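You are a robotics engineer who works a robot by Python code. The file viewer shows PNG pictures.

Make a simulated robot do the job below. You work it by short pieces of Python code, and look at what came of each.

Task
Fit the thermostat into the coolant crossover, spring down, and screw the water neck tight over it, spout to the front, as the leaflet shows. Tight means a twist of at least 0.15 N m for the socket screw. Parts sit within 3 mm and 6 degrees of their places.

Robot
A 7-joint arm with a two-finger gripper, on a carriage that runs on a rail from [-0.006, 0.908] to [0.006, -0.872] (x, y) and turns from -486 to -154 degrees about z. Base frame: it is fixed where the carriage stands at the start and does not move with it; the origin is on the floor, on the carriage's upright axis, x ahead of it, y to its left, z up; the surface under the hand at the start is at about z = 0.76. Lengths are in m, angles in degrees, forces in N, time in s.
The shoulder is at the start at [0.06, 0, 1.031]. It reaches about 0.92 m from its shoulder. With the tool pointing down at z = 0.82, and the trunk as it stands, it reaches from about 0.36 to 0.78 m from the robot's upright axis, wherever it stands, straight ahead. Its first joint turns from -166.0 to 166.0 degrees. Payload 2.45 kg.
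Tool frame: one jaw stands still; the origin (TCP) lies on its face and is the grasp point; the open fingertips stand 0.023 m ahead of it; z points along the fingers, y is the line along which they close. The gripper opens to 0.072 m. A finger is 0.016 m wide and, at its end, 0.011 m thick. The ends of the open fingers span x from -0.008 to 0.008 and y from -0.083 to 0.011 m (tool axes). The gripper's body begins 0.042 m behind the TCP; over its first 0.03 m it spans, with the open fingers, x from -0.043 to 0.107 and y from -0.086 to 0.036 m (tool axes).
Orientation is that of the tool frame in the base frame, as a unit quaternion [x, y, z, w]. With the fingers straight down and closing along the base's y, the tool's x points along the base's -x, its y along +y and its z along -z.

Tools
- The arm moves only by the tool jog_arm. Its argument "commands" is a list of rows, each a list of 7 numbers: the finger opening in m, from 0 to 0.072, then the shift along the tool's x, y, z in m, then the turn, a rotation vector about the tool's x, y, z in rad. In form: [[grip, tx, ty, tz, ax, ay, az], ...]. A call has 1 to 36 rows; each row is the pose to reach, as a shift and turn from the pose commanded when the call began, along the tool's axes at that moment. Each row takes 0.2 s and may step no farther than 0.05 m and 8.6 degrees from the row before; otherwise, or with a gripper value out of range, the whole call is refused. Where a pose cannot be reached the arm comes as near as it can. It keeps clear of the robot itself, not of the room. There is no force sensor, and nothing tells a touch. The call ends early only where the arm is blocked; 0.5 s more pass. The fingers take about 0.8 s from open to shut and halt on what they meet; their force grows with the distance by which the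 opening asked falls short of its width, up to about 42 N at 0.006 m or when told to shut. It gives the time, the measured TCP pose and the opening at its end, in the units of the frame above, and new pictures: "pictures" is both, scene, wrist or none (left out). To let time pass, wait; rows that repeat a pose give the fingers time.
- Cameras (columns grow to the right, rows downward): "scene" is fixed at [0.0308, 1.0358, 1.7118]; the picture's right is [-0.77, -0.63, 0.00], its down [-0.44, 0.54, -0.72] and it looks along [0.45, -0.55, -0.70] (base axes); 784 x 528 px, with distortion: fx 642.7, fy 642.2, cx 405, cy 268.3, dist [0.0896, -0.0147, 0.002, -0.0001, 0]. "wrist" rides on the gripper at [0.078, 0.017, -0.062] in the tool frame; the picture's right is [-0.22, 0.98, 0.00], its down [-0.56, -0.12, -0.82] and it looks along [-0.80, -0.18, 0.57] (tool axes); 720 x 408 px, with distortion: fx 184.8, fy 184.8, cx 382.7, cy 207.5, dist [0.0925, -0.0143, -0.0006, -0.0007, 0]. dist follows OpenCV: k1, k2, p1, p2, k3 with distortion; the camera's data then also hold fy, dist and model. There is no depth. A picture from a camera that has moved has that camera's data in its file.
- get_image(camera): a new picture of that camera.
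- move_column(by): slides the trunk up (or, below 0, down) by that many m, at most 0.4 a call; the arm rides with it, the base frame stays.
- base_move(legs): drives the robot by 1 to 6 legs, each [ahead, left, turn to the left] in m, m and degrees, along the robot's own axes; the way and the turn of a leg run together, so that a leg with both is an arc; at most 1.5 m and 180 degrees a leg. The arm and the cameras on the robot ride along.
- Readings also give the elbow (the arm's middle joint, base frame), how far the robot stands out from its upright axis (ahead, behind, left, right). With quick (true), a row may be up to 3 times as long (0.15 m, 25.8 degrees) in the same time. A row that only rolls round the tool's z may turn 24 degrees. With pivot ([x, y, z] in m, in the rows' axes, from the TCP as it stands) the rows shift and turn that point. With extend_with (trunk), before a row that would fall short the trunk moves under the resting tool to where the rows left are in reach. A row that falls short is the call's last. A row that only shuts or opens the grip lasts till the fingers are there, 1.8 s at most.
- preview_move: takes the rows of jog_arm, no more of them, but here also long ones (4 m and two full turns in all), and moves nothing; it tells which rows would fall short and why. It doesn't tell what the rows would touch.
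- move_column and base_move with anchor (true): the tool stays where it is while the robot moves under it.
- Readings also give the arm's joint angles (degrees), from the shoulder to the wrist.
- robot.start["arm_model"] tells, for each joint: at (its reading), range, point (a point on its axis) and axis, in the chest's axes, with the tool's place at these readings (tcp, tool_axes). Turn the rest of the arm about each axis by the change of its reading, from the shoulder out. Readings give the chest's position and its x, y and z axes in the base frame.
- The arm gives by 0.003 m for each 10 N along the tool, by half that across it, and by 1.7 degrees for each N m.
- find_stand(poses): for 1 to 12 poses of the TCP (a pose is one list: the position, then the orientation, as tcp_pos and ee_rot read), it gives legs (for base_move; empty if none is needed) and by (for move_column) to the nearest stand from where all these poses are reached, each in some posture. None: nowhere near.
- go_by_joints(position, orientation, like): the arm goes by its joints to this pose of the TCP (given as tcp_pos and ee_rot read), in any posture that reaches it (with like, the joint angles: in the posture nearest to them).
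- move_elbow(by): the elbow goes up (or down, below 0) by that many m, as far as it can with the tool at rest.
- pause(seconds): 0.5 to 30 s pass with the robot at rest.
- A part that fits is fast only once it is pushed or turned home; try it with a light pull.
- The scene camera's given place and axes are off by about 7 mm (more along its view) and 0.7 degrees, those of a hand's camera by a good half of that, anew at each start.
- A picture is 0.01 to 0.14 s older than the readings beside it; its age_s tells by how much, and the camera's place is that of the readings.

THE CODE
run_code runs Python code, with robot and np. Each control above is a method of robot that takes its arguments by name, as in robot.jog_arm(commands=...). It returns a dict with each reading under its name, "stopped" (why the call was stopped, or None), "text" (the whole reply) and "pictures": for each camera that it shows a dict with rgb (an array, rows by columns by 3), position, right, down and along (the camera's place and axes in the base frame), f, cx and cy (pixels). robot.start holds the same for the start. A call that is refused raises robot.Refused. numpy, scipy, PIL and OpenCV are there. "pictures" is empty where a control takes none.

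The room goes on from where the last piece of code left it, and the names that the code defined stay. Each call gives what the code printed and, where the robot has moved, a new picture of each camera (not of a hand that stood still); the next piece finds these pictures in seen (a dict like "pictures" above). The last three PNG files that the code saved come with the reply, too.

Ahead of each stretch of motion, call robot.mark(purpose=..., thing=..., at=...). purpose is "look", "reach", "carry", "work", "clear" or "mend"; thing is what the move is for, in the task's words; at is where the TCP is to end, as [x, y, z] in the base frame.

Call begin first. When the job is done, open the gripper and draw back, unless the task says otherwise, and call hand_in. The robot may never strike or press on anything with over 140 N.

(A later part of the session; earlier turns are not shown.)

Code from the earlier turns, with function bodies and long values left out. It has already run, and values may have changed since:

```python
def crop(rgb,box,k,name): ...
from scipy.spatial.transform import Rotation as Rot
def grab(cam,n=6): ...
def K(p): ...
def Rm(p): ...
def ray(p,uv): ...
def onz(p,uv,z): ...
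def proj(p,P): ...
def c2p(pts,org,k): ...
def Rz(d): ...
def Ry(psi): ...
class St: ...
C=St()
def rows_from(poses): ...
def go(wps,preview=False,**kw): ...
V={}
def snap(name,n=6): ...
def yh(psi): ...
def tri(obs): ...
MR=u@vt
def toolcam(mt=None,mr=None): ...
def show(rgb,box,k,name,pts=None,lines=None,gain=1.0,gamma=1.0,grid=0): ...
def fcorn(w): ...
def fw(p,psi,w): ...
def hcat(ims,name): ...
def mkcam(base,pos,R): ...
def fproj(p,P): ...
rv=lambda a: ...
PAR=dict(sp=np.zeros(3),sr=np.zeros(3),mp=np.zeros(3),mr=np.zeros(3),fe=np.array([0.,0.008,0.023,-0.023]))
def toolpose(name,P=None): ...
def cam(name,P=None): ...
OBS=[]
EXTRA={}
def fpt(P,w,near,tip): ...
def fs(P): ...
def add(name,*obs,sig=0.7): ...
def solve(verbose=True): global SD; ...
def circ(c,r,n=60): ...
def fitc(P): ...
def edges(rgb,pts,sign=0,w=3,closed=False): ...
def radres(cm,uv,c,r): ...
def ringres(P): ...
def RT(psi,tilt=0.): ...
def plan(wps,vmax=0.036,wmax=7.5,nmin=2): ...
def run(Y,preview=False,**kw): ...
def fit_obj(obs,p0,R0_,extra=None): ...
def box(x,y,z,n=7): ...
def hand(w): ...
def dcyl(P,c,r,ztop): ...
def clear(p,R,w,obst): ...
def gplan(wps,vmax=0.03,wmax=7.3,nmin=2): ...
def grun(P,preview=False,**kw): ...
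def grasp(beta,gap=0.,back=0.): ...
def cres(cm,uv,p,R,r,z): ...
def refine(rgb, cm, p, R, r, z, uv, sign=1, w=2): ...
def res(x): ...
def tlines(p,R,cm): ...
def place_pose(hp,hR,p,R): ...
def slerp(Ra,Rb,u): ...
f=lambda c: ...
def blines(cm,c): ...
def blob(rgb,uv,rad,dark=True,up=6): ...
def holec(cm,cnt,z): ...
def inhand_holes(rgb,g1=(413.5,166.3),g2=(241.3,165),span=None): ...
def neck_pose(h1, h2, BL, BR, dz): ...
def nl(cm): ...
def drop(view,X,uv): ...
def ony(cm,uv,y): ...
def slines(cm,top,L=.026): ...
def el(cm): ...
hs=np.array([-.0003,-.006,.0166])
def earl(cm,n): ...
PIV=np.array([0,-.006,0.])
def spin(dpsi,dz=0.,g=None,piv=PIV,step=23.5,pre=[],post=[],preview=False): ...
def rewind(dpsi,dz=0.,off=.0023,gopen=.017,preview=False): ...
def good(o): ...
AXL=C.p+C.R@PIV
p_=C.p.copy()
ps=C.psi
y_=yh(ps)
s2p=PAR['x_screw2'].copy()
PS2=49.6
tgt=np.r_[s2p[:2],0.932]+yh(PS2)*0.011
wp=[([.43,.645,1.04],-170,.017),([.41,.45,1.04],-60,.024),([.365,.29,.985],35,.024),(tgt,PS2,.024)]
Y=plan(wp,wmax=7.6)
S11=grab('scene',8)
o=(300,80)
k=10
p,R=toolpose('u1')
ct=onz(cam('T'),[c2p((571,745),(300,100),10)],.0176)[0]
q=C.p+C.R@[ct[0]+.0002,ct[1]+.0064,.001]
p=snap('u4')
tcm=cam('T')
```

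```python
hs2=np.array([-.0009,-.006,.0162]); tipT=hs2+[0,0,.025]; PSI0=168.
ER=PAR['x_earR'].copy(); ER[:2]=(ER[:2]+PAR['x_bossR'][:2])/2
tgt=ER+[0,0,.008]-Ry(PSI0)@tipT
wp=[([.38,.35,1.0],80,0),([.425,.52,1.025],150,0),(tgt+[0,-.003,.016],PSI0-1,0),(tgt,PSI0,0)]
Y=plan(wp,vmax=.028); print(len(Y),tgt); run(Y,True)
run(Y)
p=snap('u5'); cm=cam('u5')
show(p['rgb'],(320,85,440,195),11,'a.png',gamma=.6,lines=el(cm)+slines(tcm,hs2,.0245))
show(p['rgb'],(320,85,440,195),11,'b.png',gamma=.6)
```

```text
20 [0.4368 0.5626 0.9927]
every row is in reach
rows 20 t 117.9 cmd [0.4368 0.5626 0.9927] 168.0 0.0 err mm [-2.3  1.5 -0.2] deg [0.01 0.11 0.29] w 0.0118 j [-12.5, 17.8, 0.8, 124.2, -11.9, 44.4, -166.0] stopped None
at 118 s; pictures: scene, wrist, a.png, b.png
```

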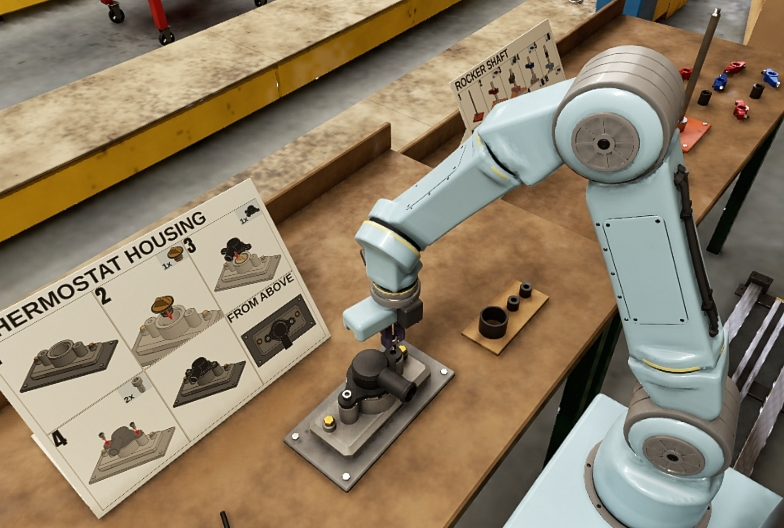

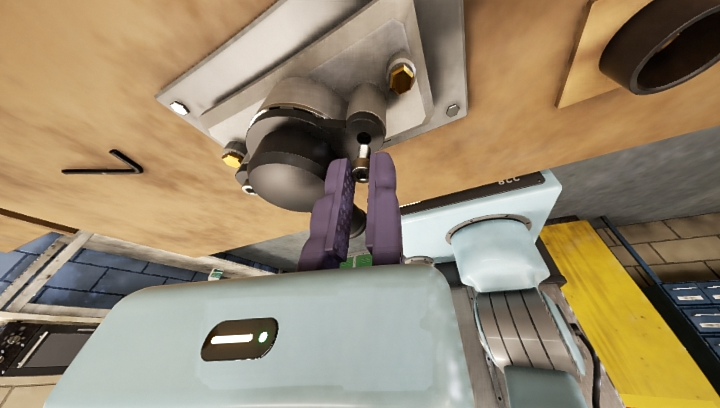

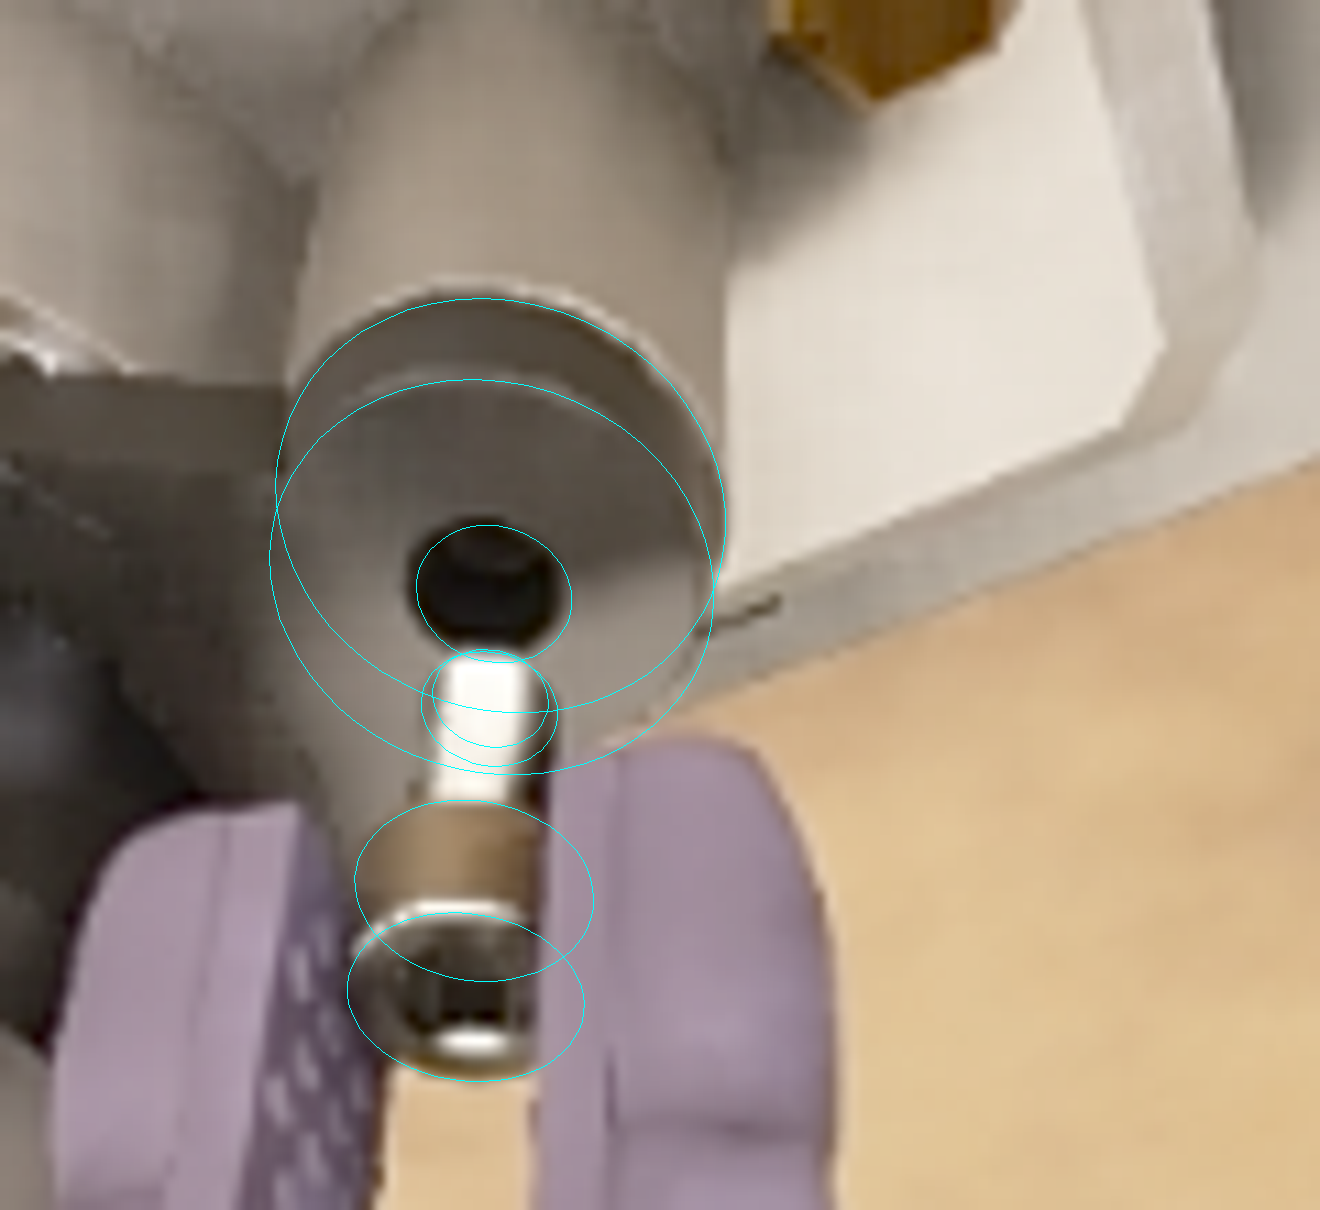

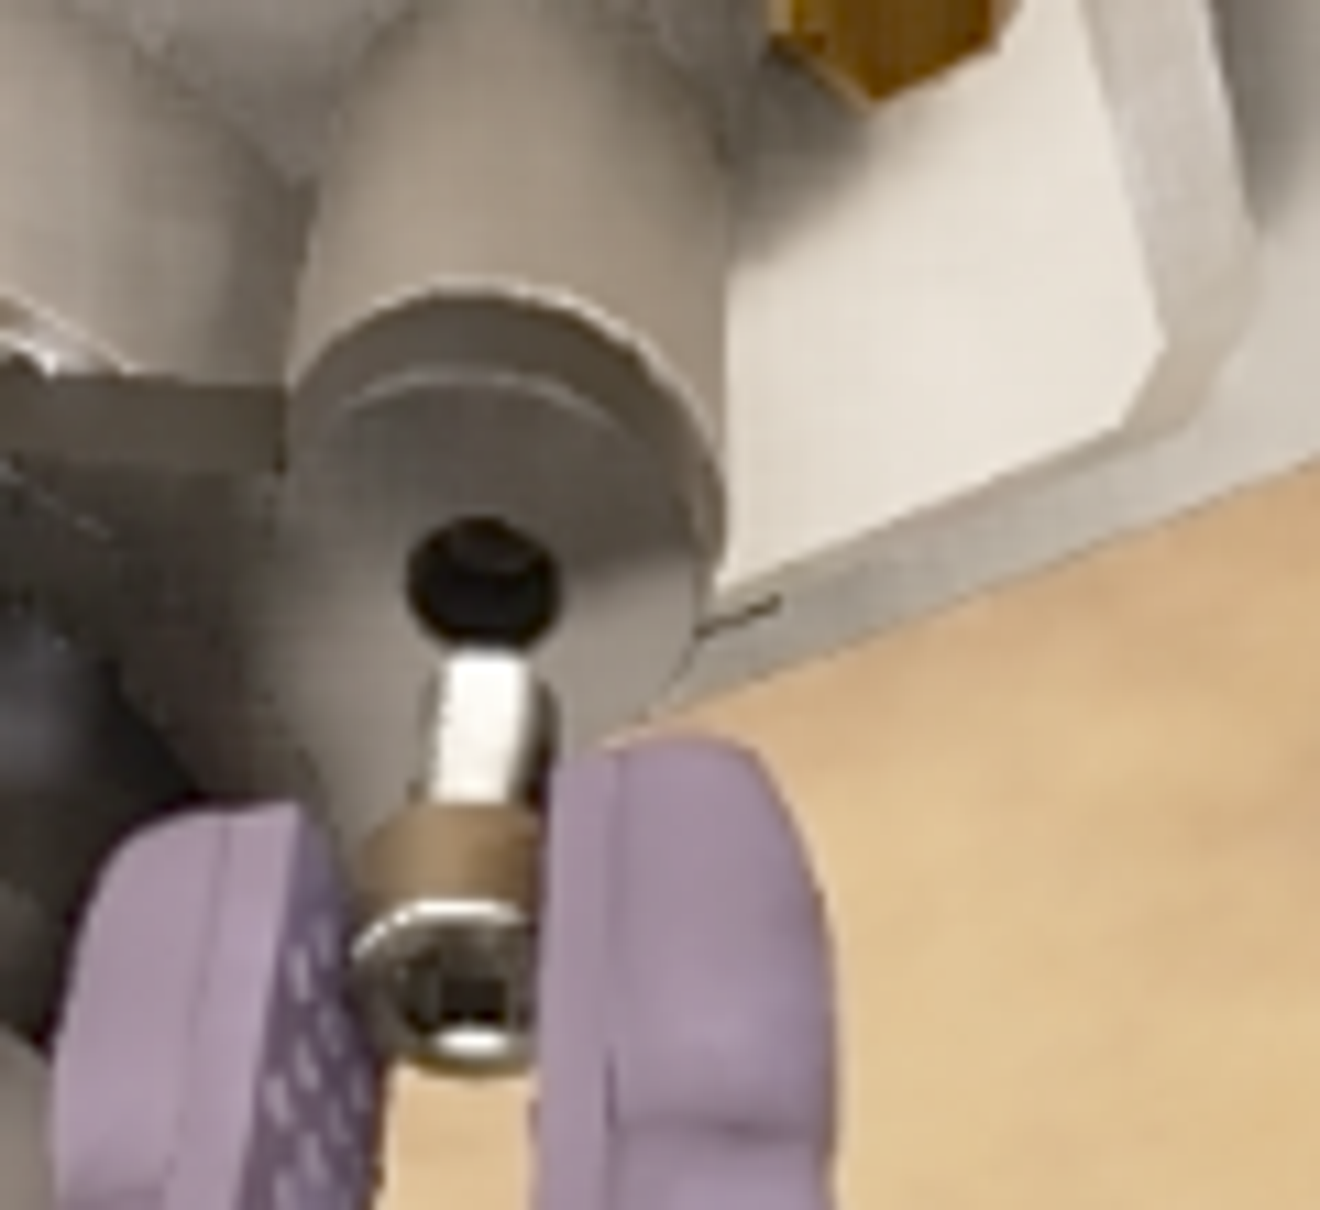

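```python
o=(320,85);k=11
add('earR',('u5',c2p((485,583),o,k)),sig=.3)
add('brassL',('u5',tuple(blob(V['u5']['rgb'],(231,161),9,False).mean(0))),sig=1.5)
add('boltC',('u5',tuple(blob(V['u5']['rgb'],(179,108),12,False).mean(0))),sig=1.)
be=c2p([(320,352),(370,308),(440,279),(510,279),(580,302),(645,350),(700,425)],o,k)
EXTRA['u5']=lambda P:radres(cam('u5',P),be,P['x_bossR'],P['r_boss'][0])/.6
solve(False)
p,R=toolpose('u5'); e=R.T@(PAR['x_earR']-p); b=R.T@(PAR['x_bossR']-p); print(PAR['v_u5'],e,b,PAR['x_earR']-PAR['x_bossR'])
d=(e*.7+b*.3)-hs2; print(d)
go([(C.p+C.R@[d[0],d[1],.004],PSI0,0),(C.p+C.R@[d[0],d[1],.0125],PSI0,0)],vmax=.005)
p=snap('u6')
show(p['rgb'],(335,110,395,190),12,'a.png',gamma=.6,lines=earl(cam('u6'),'R'))
```

```text
[-0.0004 -0.0002  0.0001 -0.0003  0.0001 -0.0001] [ 0.0007 -0.0062  0.0495] [-0.0007 -0.0064  0.0584] [ 0.0014 -0.0004  0.0089]
[ 0.0012 -0.0003  0.0359]
rows 4 t 119.3 cmd [0.438  0.5626 0.9802] 168.0 0.0 err mm [0.1 1.2 0.7] deg [0.01 0.11 0.18] w 0.0118 j [-10.3, 19.3, 3.3, 124.7, -12.7, 42.0, -163.9] stopped None
at 119 s; pictures: scene, wrist, a.png
```

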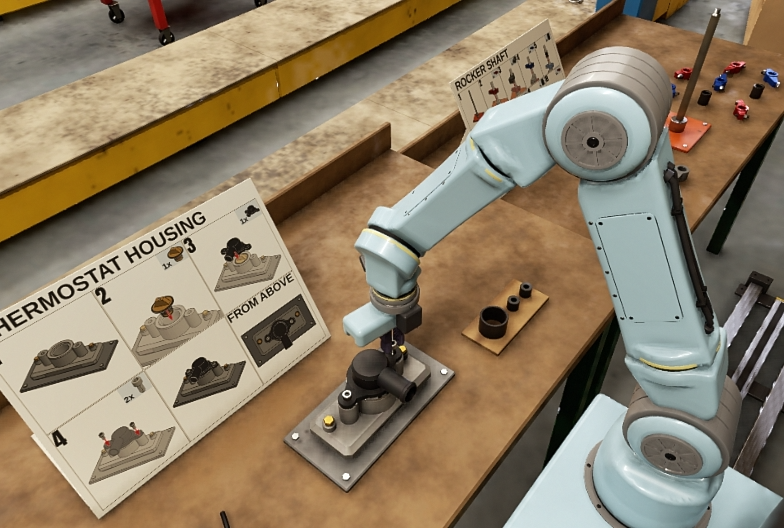

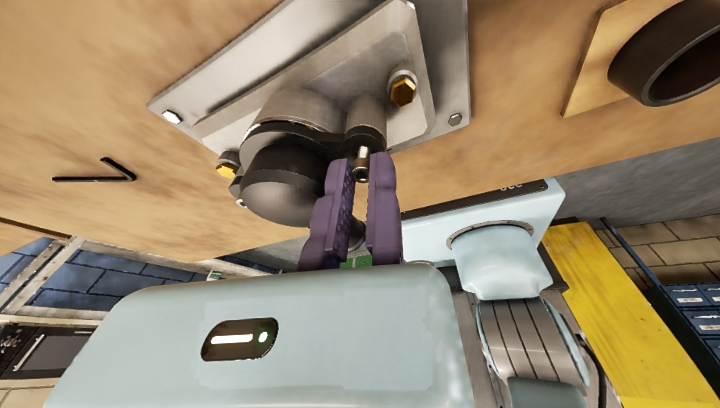

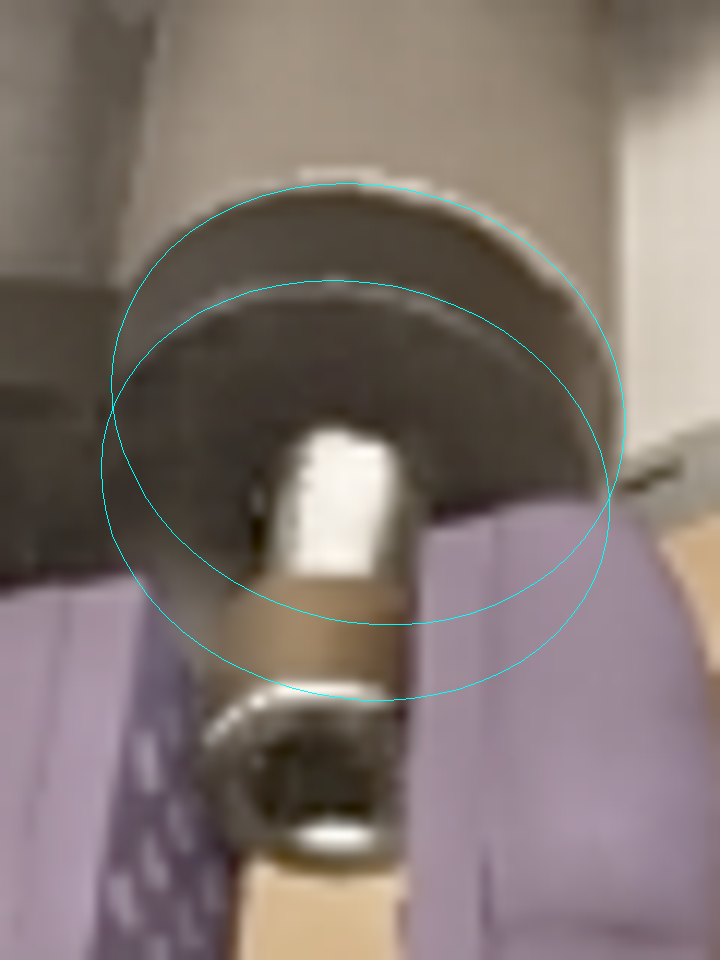

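```python
robot.mark(purpose='work',thing='second socket screw',at=[C.p[0],C.p[1],.968])
go([(C.p+C.R@[-.0006,0,.0071],PSI0,0)],vmax=.004)
p=snap('u7')
hcat([show(V[n]['rgb'],(335,110,395,190),12,None,gamma=.6,lines=earl(cam(n),e)) for n,e in(('s7','L'),('u7','R'))],'a.png'); print(C.p+C.R@PIV)
```

```text
rows 2 t 120.0 cmd [0.4374 0.5628 0.9731] 168.0 0.0 err mm [-1.4 -0.3 -0.3] deg [0.01 0.11 0.18] w 0.0121 j [-10.3, 20.0, 3.4, 125.3, -12.4, 40.5, -163.3] stopped None
[0.4387 0.5686 0.9731]
at 120 s; pictures: scene, wrist, a.png
```

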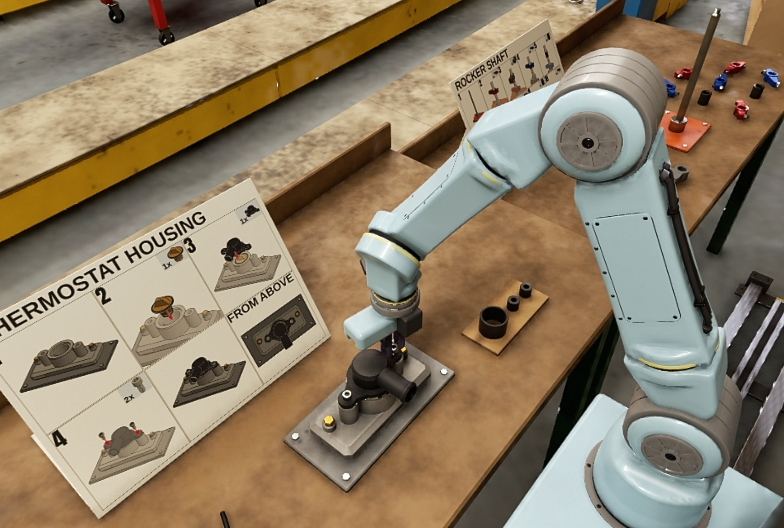

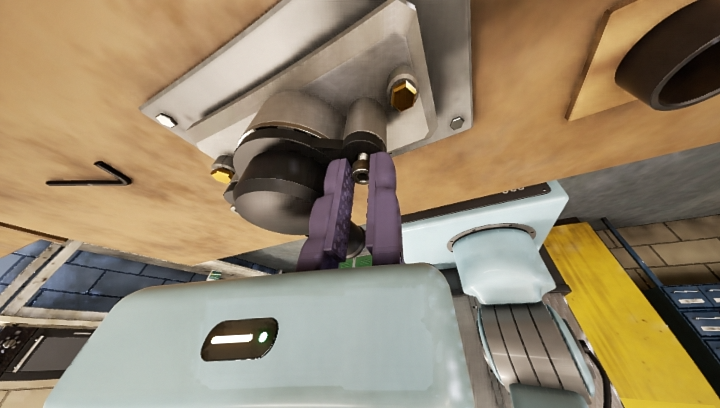

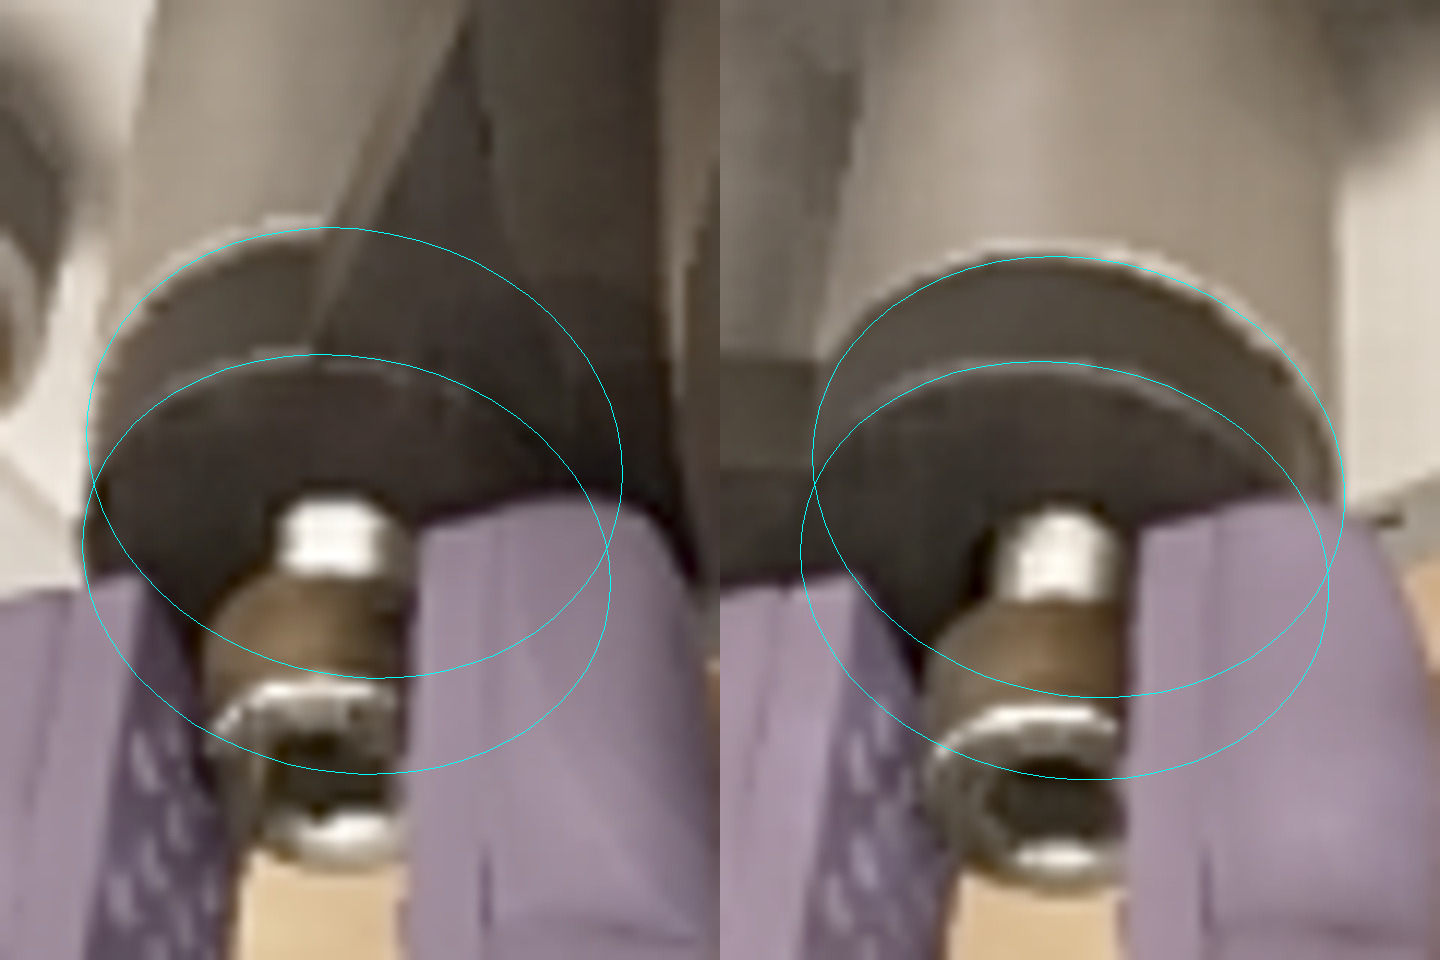

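```python
pv=np.array([-.0015,-.006,0])
spin(-378,-.0013,piv=pv,step=17.8,preview=True)
spin(-378,-.0013,piv=pv,step=17.8)
p=snap('u8'); print(C.p+C.R@pv)
hcat([show(V[n]['rgb'],(335,110,395,190),12,None,gamma=.6,lines=earl(cam(n),e)) for n,e in(('u7','R'),('u8','R'))],'a.png')
```

```text
every row is in reach
rows 23 t 124.9 cmd [0.4355 0.563  0.9718] -210.0 err mm [-0.6  0.1 -0.5] deg [0.06 0.22 0.09] w 0.0115 j [-69.5, 63.0, -92.2, 125.6, 39.3, 91.3, 129.2] stopped None
[0.4372 0.569  0.9718]
at 125 s; pictures: scene, wrist, a.png
```

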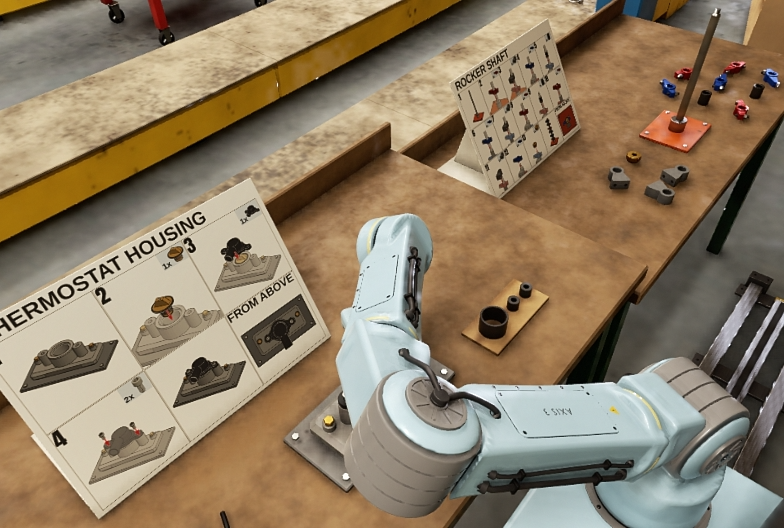

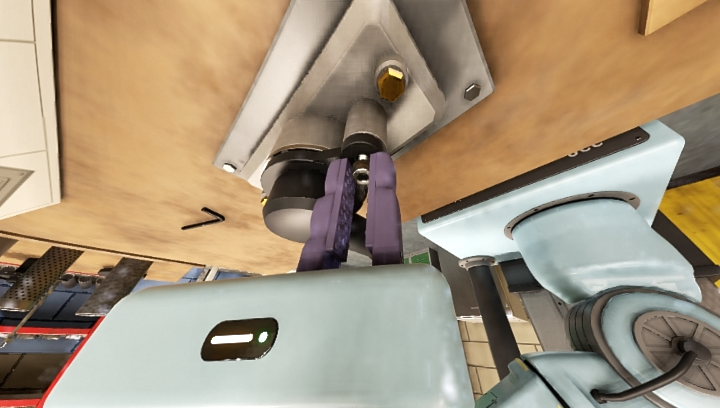

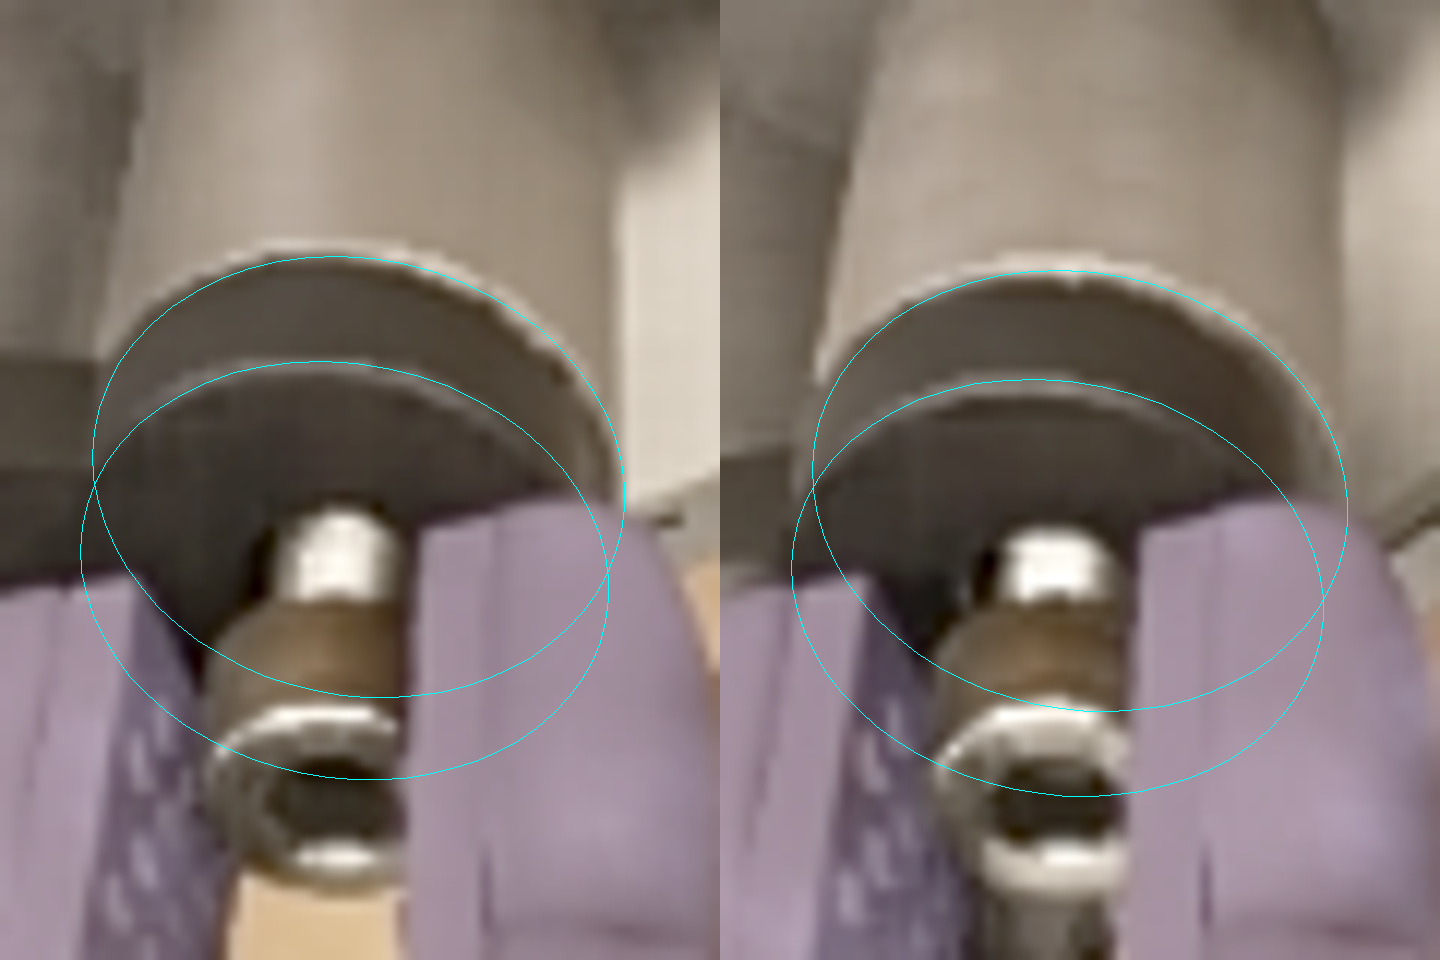

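```python
def rewind(dpsi,dz=0.,axis=None,off=.0023,gopen=.017,preview=False):
    y0=C.R[:,1].copy(); y1=Rz(dpsi)@y0
    piv=PIV+[0,-off,0]; n=int(np.ceil(abs(dpsi)/13.6))+1
    w=np.r_[.5,np.ones(n-2),.5]; u=np.cumsum(w)/w.sum()
    R_=C.R; rows=[]; sh=y0*off+[0,0,dz]
    if axis is not None: sh[:2]+=np.array(axis)[:2]-(C.p+C.R@PIV)[:2]
    rows.append([gopen,0,0,0,0,0,0]); rows.append([gopen,*(R_.T@sh),0,0,0])
    for x in u: rows.append([gopen,*(R_.T@sh),0,0,-np.radians(dpsi*x)])
    s2=sh-y1*off
    rows.append([gopen,*(R_.T@s2),0,0,-np.radians(dpsi)]); rows.append([0.,*(R_.T@s2),0,0,-np.radians(dpsi)])
    rows=[[float(v) for v in r] for r in rows]
    if preview: print(len(rows),robot.preview_move(commands=rows,pivot=list(map(float,piv)))['text']); return
    out=robot.jog_arm(commands=rows,pivot=list(map(float,piv)))
    ax=C.p+C.R@piv+s2; C.psi+=dpsi; C.R=Rz(dpsi)@C.R; C.p=ax-C.R@piv; C.g=0.
    e=Rot.from_matrix(Rot.from_quat(out['ee_rot']).as_matrix()@C.R.T).as_rotvec(degrees=True)
    print('rows',len(rows),'t',out['time_s'],'axis',C.p+C.R@PIV,round(C.psi,2),'err mm',np.round((np.array(out['tcp_pos'])-C.p)*1e3,1),'deg',np.round(e,2),'w',out['width'],'j',out['joint angles'],'stopped',out['stopped'])
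    if out['stopped']: print(out['text'])
    return out
AXR=np.array([.4372,.569])
o_=rewind(380,.001,AXR); snap('u9')
if good(o_):
    o_=spin(-390,-.0013,step=18.5); snap('u10')
hcat([show(V[n]['rgb'],(340,120,390,190),10,None,gamma=.6,lines=earl(cam(n),'R')) for n in('u8','u9','u10')],'a.png')
```

```text
rows 33 t 132.4 axis [0.4372 0.569  0.9728] 170.0 err mm [-1.2  0.5 -1.6] deg [-0.02 -0.23  0.02] w 0.0113 j [-7.4, 20.0, 7.2, 125.8, -14.7, 39.7, -162.3] stopped None
rows 23 t 137.4 cmd [0.4333 0.5644 0.9715] -220.0 err mm [-0.8 -0.7 -0.8] deg [ 0.    0.   -0.24] w 0.0113 j [-70.0, 61.7, -91.0, 126.1, 39.8, 88.8, 141.4] stopped None
at 137 s; pictures: scene, wrist, a.png
```

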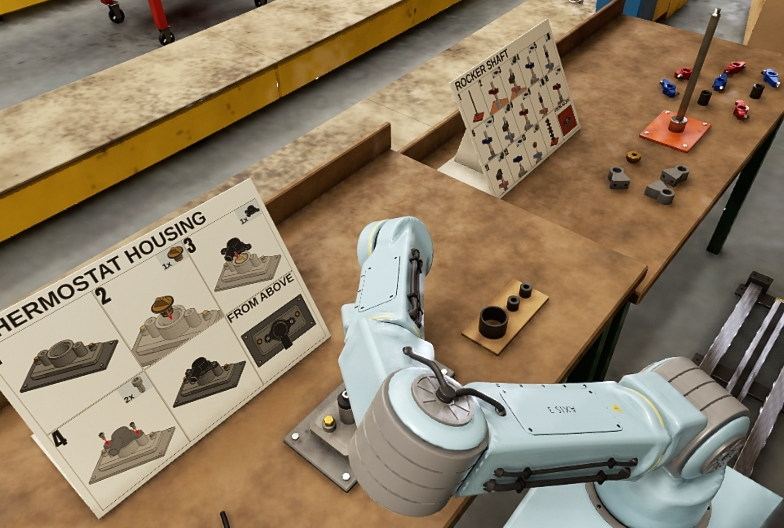

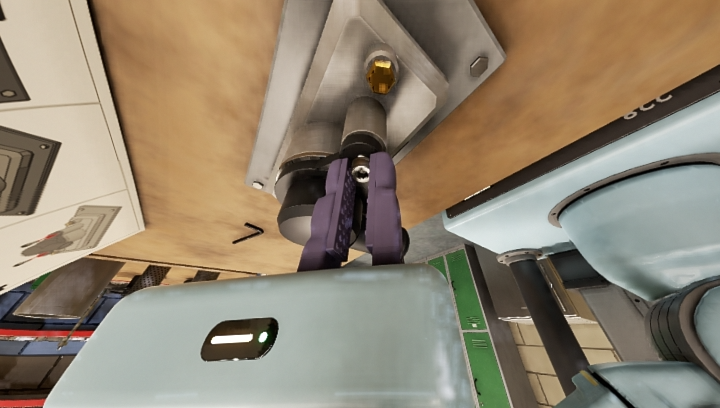

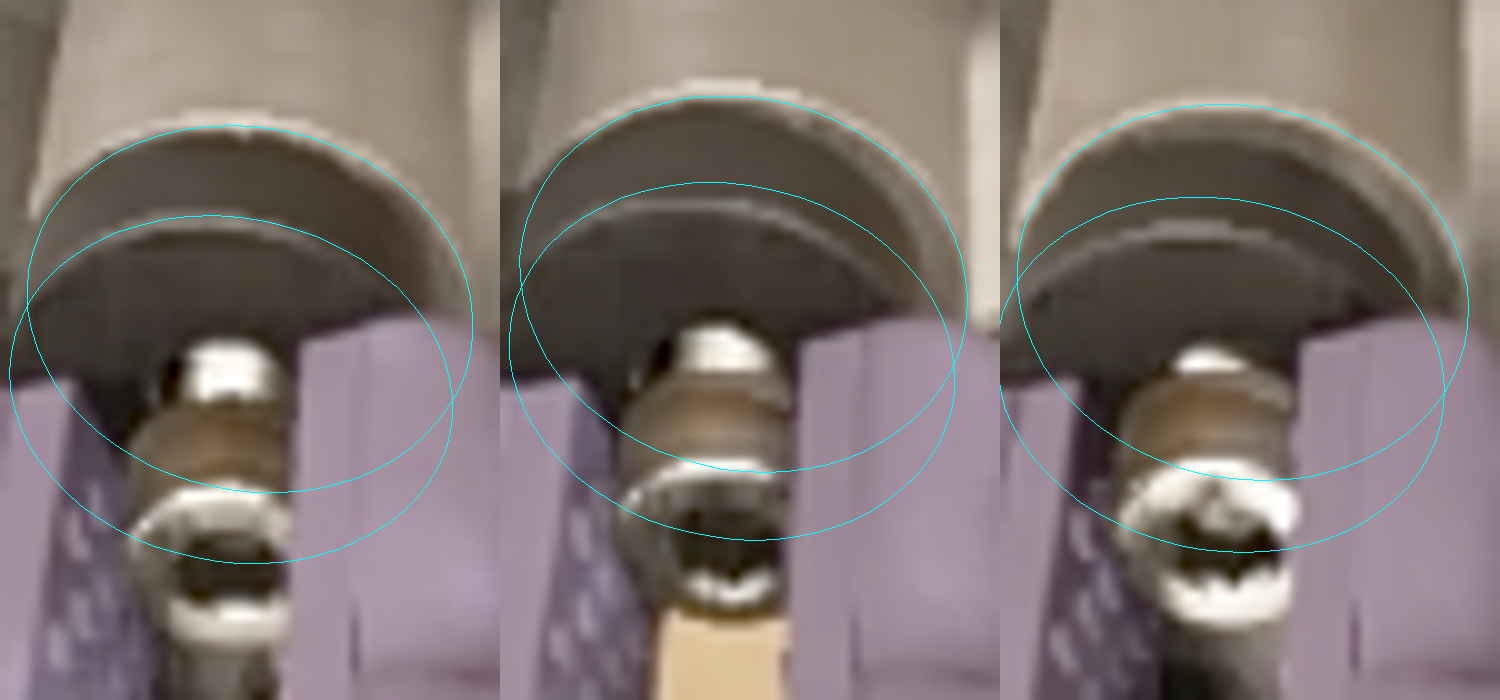

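```python
S12=grab('scene',8)
hcat([show(S11['rgb'],(325,375,375,425),14,None,gamma=.6),show(S12['rgb'],(325,375,375,425),14,None,gamma=.6)],'a.png')
hcat([show(V[n]['rgb'],(325,100,405,175),9,None,gamma=.55) for n in('u7','u9')],'b.png')
hcat([show(V[n]['rgb'],(200,80,345,240),5,None,gamma=.55) for n in('u7','u9')],'c.png')
```

```text
at 137 s; pictures: a.png, b.png, c.png
```

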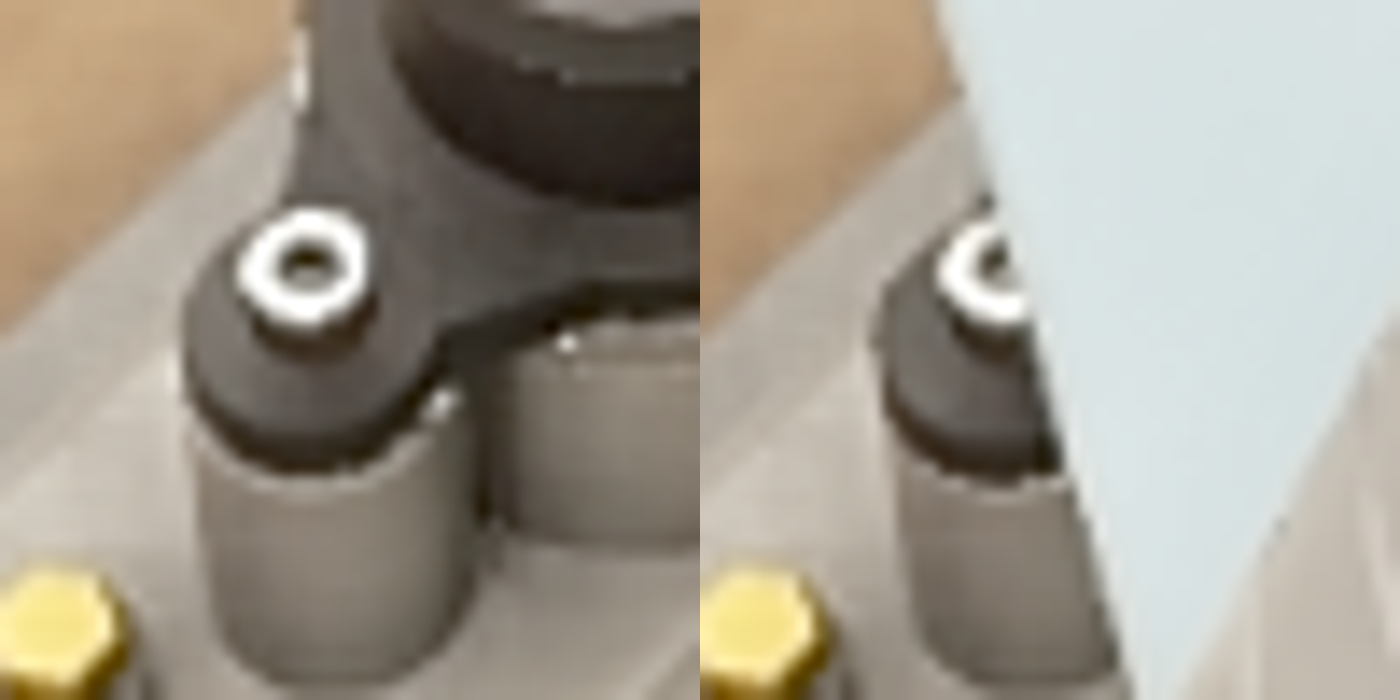

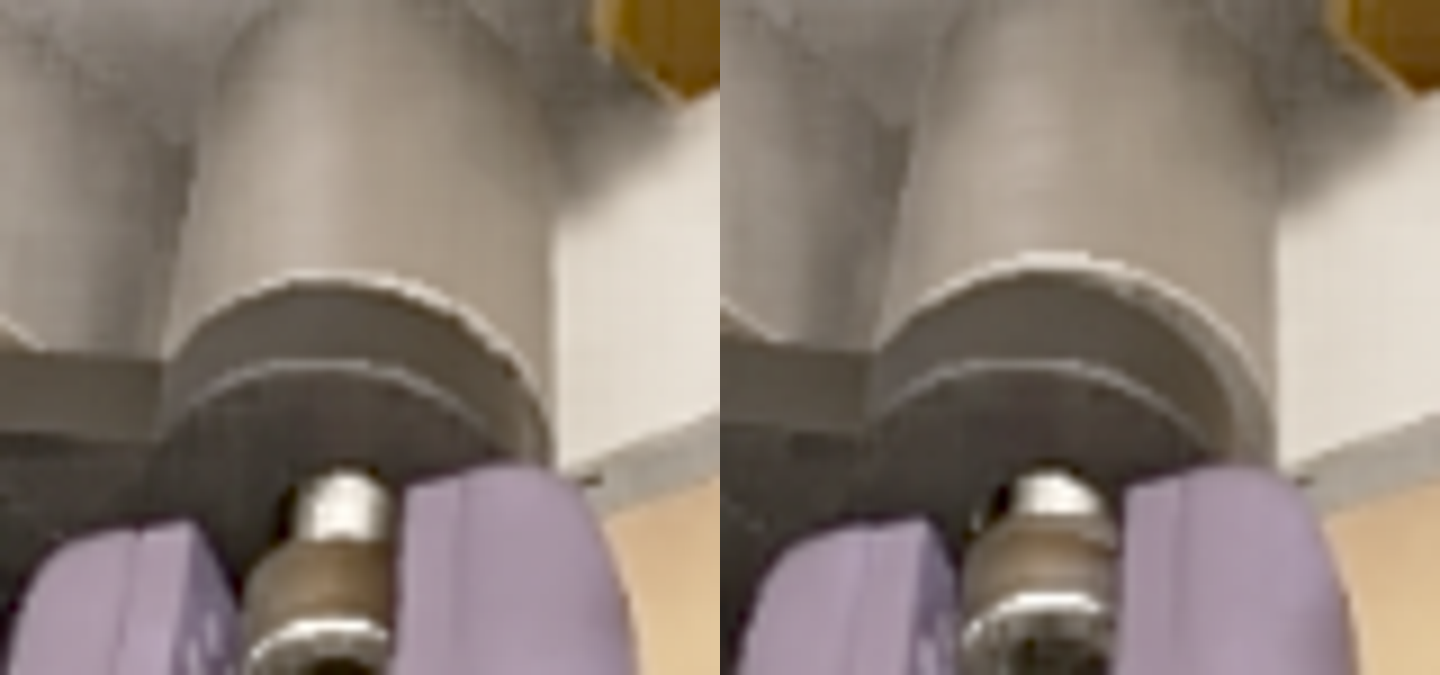

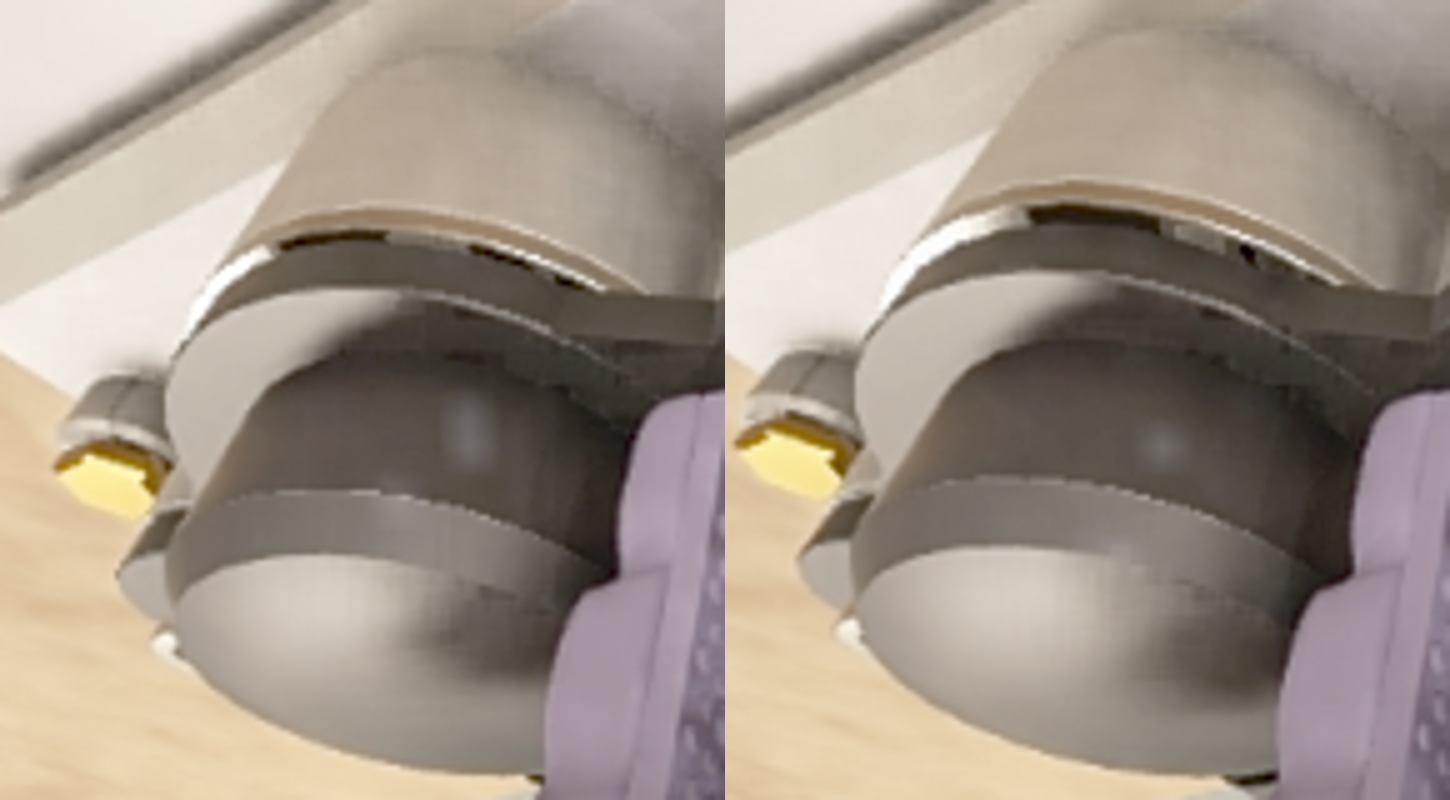

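```python
def rewind(dpsi,dz=0.,axis=None,off=.0021,gopen=.0165,lift=.007,preview=False):
    y0=C.R[:,1].copy(); y1=Rz(dpsi)@y0
    piv=PIV+[0,-off,0]; n=int(np.ceil(abs(dpsi)/13.9))+1
    w=np.r_[.5,np.ones(n-2),.5]; u=np.cumsum(w)/w.sum()
    R_=C.R; rows=[]; sh=y0*off+[0,0,dz]; up=np.array([0,0,lift])
    if axis is not None: sh[:2]+=np.array(axis)[:2]-(C.p+C.R@PIV)[:2]
    rows.append([gopen,0,0,0,0,0,0]); rows.append([gopen,*(R_.T@(sh+up*.5)),0,0,0])
    for i,x in enumerate(u): rows.append([gopen,*(R_.T@(sh+up*(.5 if i==n-1 else 1))),0,0,-np.radians(dpsi*x)])
    s2=sh-y1*off
    rows.append([gopen,*(R_.T@s2),0,0,-np.radians(dpsi)]); rows.append([0.,*(R_.T@s2),0,0,-np.radians(dpsi)])
    rows=[[float(v) for v in r] for r in rows]
    if preview: print(len(rows),robot.preview_move(commands=rows,pivot=list(map(float,piv)))['text']); return
    out=robot.jog_arm(commands=rows,pivot=list(map(float,piv)))
    ax=C.p+C.R@piv+s2; C.psi+=dpsi; C.R=Rz(dpsi)@C.R; C.p=ax-C.R@piv; C.g=0.
    e=Rot.from_matrix(Rot.from_quat(out['ee_rot']).as_matrix()@C.R.T).as_rotvec(degrees=True)
    print('rows',len(rows),'t',out['time_s'],'axis',C.p+C.R@PIV,round(C.psi,2),'err mm',np.round((np.array(out['tcp_pos'])-C.p)*1e3,1),'deg',np.round(e,2),'w',out['width'],'j',out['joint angles'],'stopped',out['stopped'])
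    if out['stopped']: print(out['text'])
    return out
for nm in ('u11','u12'):
    o_=rewind(390,-.0002)
    if not good(o_): break
    snap(nm+'a')
    o_=spin(-390,-.0013,step=18.5); snap(nm)
    if not good(o_): break
hcat([show(V[n]['rgb'],(340,120,390,190),8,None,gamma=.6,lines=earl(cam(n),'R')) for n in('u11a','u11','u12a','u12')],'a.png')
```

```text
rows 34 t 145.3 axis [0.4372 0.569  0.9713] 170.0 err mm [-0.2 -1.   0.4] deg [-0.21  0.25  0.13] w 0.0117 j [-6.4, 20.4, 8.3, 125.5, -15.7, 40.2, -161.6] stopped None
rows 23 t 150.3 cmd [0.4333 0.5644 0.97  ] -220.0 err mm [-1.2 -0.4 -0.7] deg [ 0.29  0.14 -0.24] w 0.0116 j [-69.8, 62.9, -91.8, 126.1, 39.9, 90.6, 139.8] stopped None
rows 34 t 158.4 axis [0.4372 0.569  0.9698] 170.0 err mm [-0.5 -1.   0.4] deg [-0.33  0.14 -0.1 ] w 0.0111 j [-6.6, 20.5, 8.1, 125.5, -15.7, 40.1, -161.5] stopped None
rows 23 t 163.4 cmd [0.4333 0.5644 0.9685] -220.0 err mm [-0.4  0.2 -1. ] deg [-0.04 -0.11 -0.35] w 0.0111 j [-69.8, 64.7, -92.6, 126.3, 40.4, 92.1, 138.5] stopped None
at 163 s; pictures: scene, wrist, a.png
```

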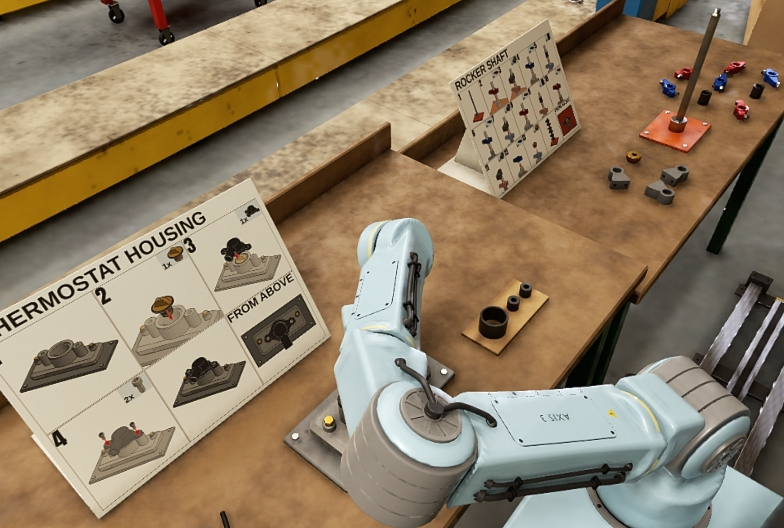

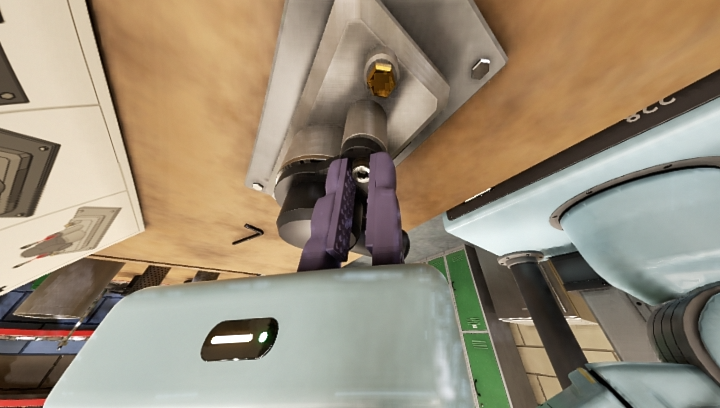

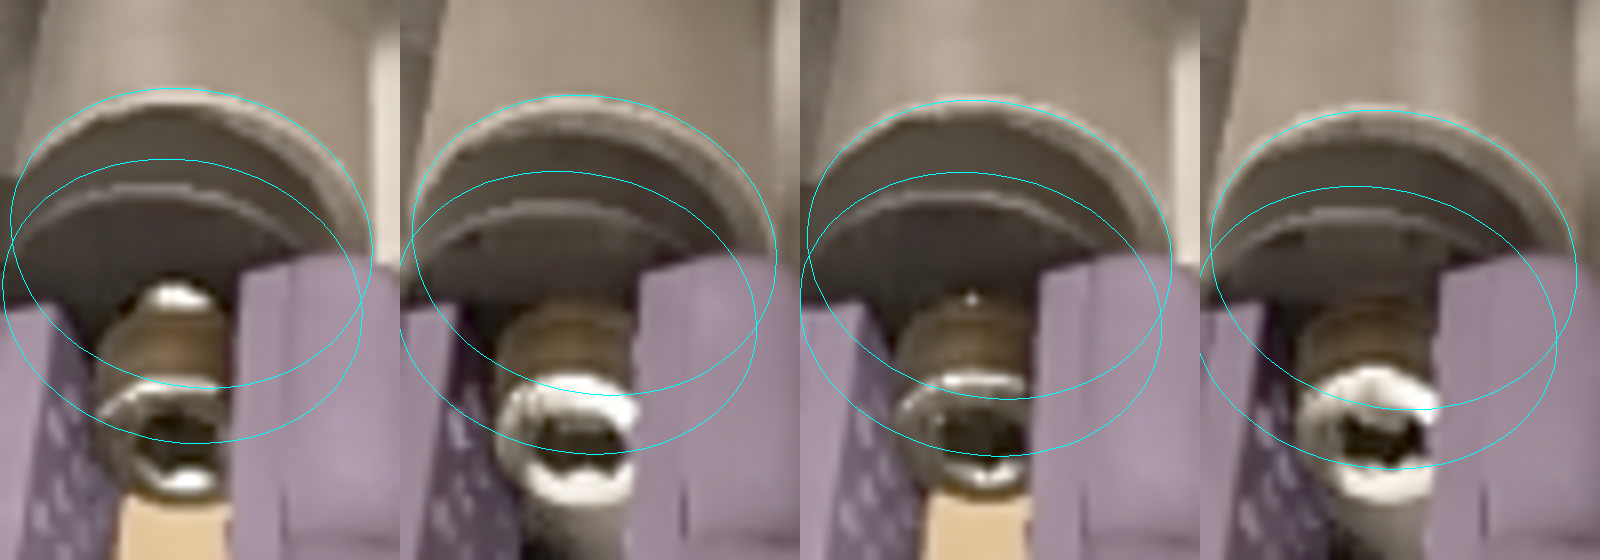

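```python
def yawerr(p): 
    Rt=Rm(p)@MR.T; return Rot.from_matrix(Rt@Ry(p['psi']).T).as_rotvec(degrees=True)
print([(n,yawerr(V[n])[2].round(2)) for n in('s8','s10','s11','s12','u8','u10','u11','u12','u11a','u12a')])
o_=rewind(390,0.); snap('u13a',10)
o_=spin(-180,-.0006,step=18.5); p=snap('u13',10); print(yawerr(V['u13a']),yawerr(p))
hcat([show(V[n]['rgb'],(342,130,386,190),14,None,gamma=.7) for n in('u13a','u13')],'a.png')
```

```text
[('s8', np.float64(-0.08)), ('s10', np.float64(-0.22)), ('s11', np.float64(-0.21)), ('s12', np.float64(-0.21)), ('u8', np.float64(0.14)), ('u10', np.float64(-0.17)), ('u11', np.float64(-0.34)), ('u12', np.float64(-0.42)), ('u11a', np.float64(0.05)), ('u12a', np.float64(0.05))]
rows 34 t 171.5 axis [0.4372 0.569  0.9685] 170.0 err mm [-0.3 -0.8  1.2] deg [-0.47 -0.07 -0.1 ] w 0.012 j [-7.4, 20.5, 7.3, 125.6, -15.5, 39.8, -161.5] stopped None
rows 11 t 174.1 cmd [0.4382 0.5749 0.9679] -10.0 err mm [-1.2  1.1 -0.2] deg [ 0.03  0.34 -0.21] w 0.012 j [-44.4, 24.9, -36.7, 124.9, 13.1, 43.6, -10.6] stopped None
[-0.3328 -0.0129 -0.0859] [ 0.0635  0.1695 -0.1396]
at 174 s; pictures: scene, wrist, a.png
```

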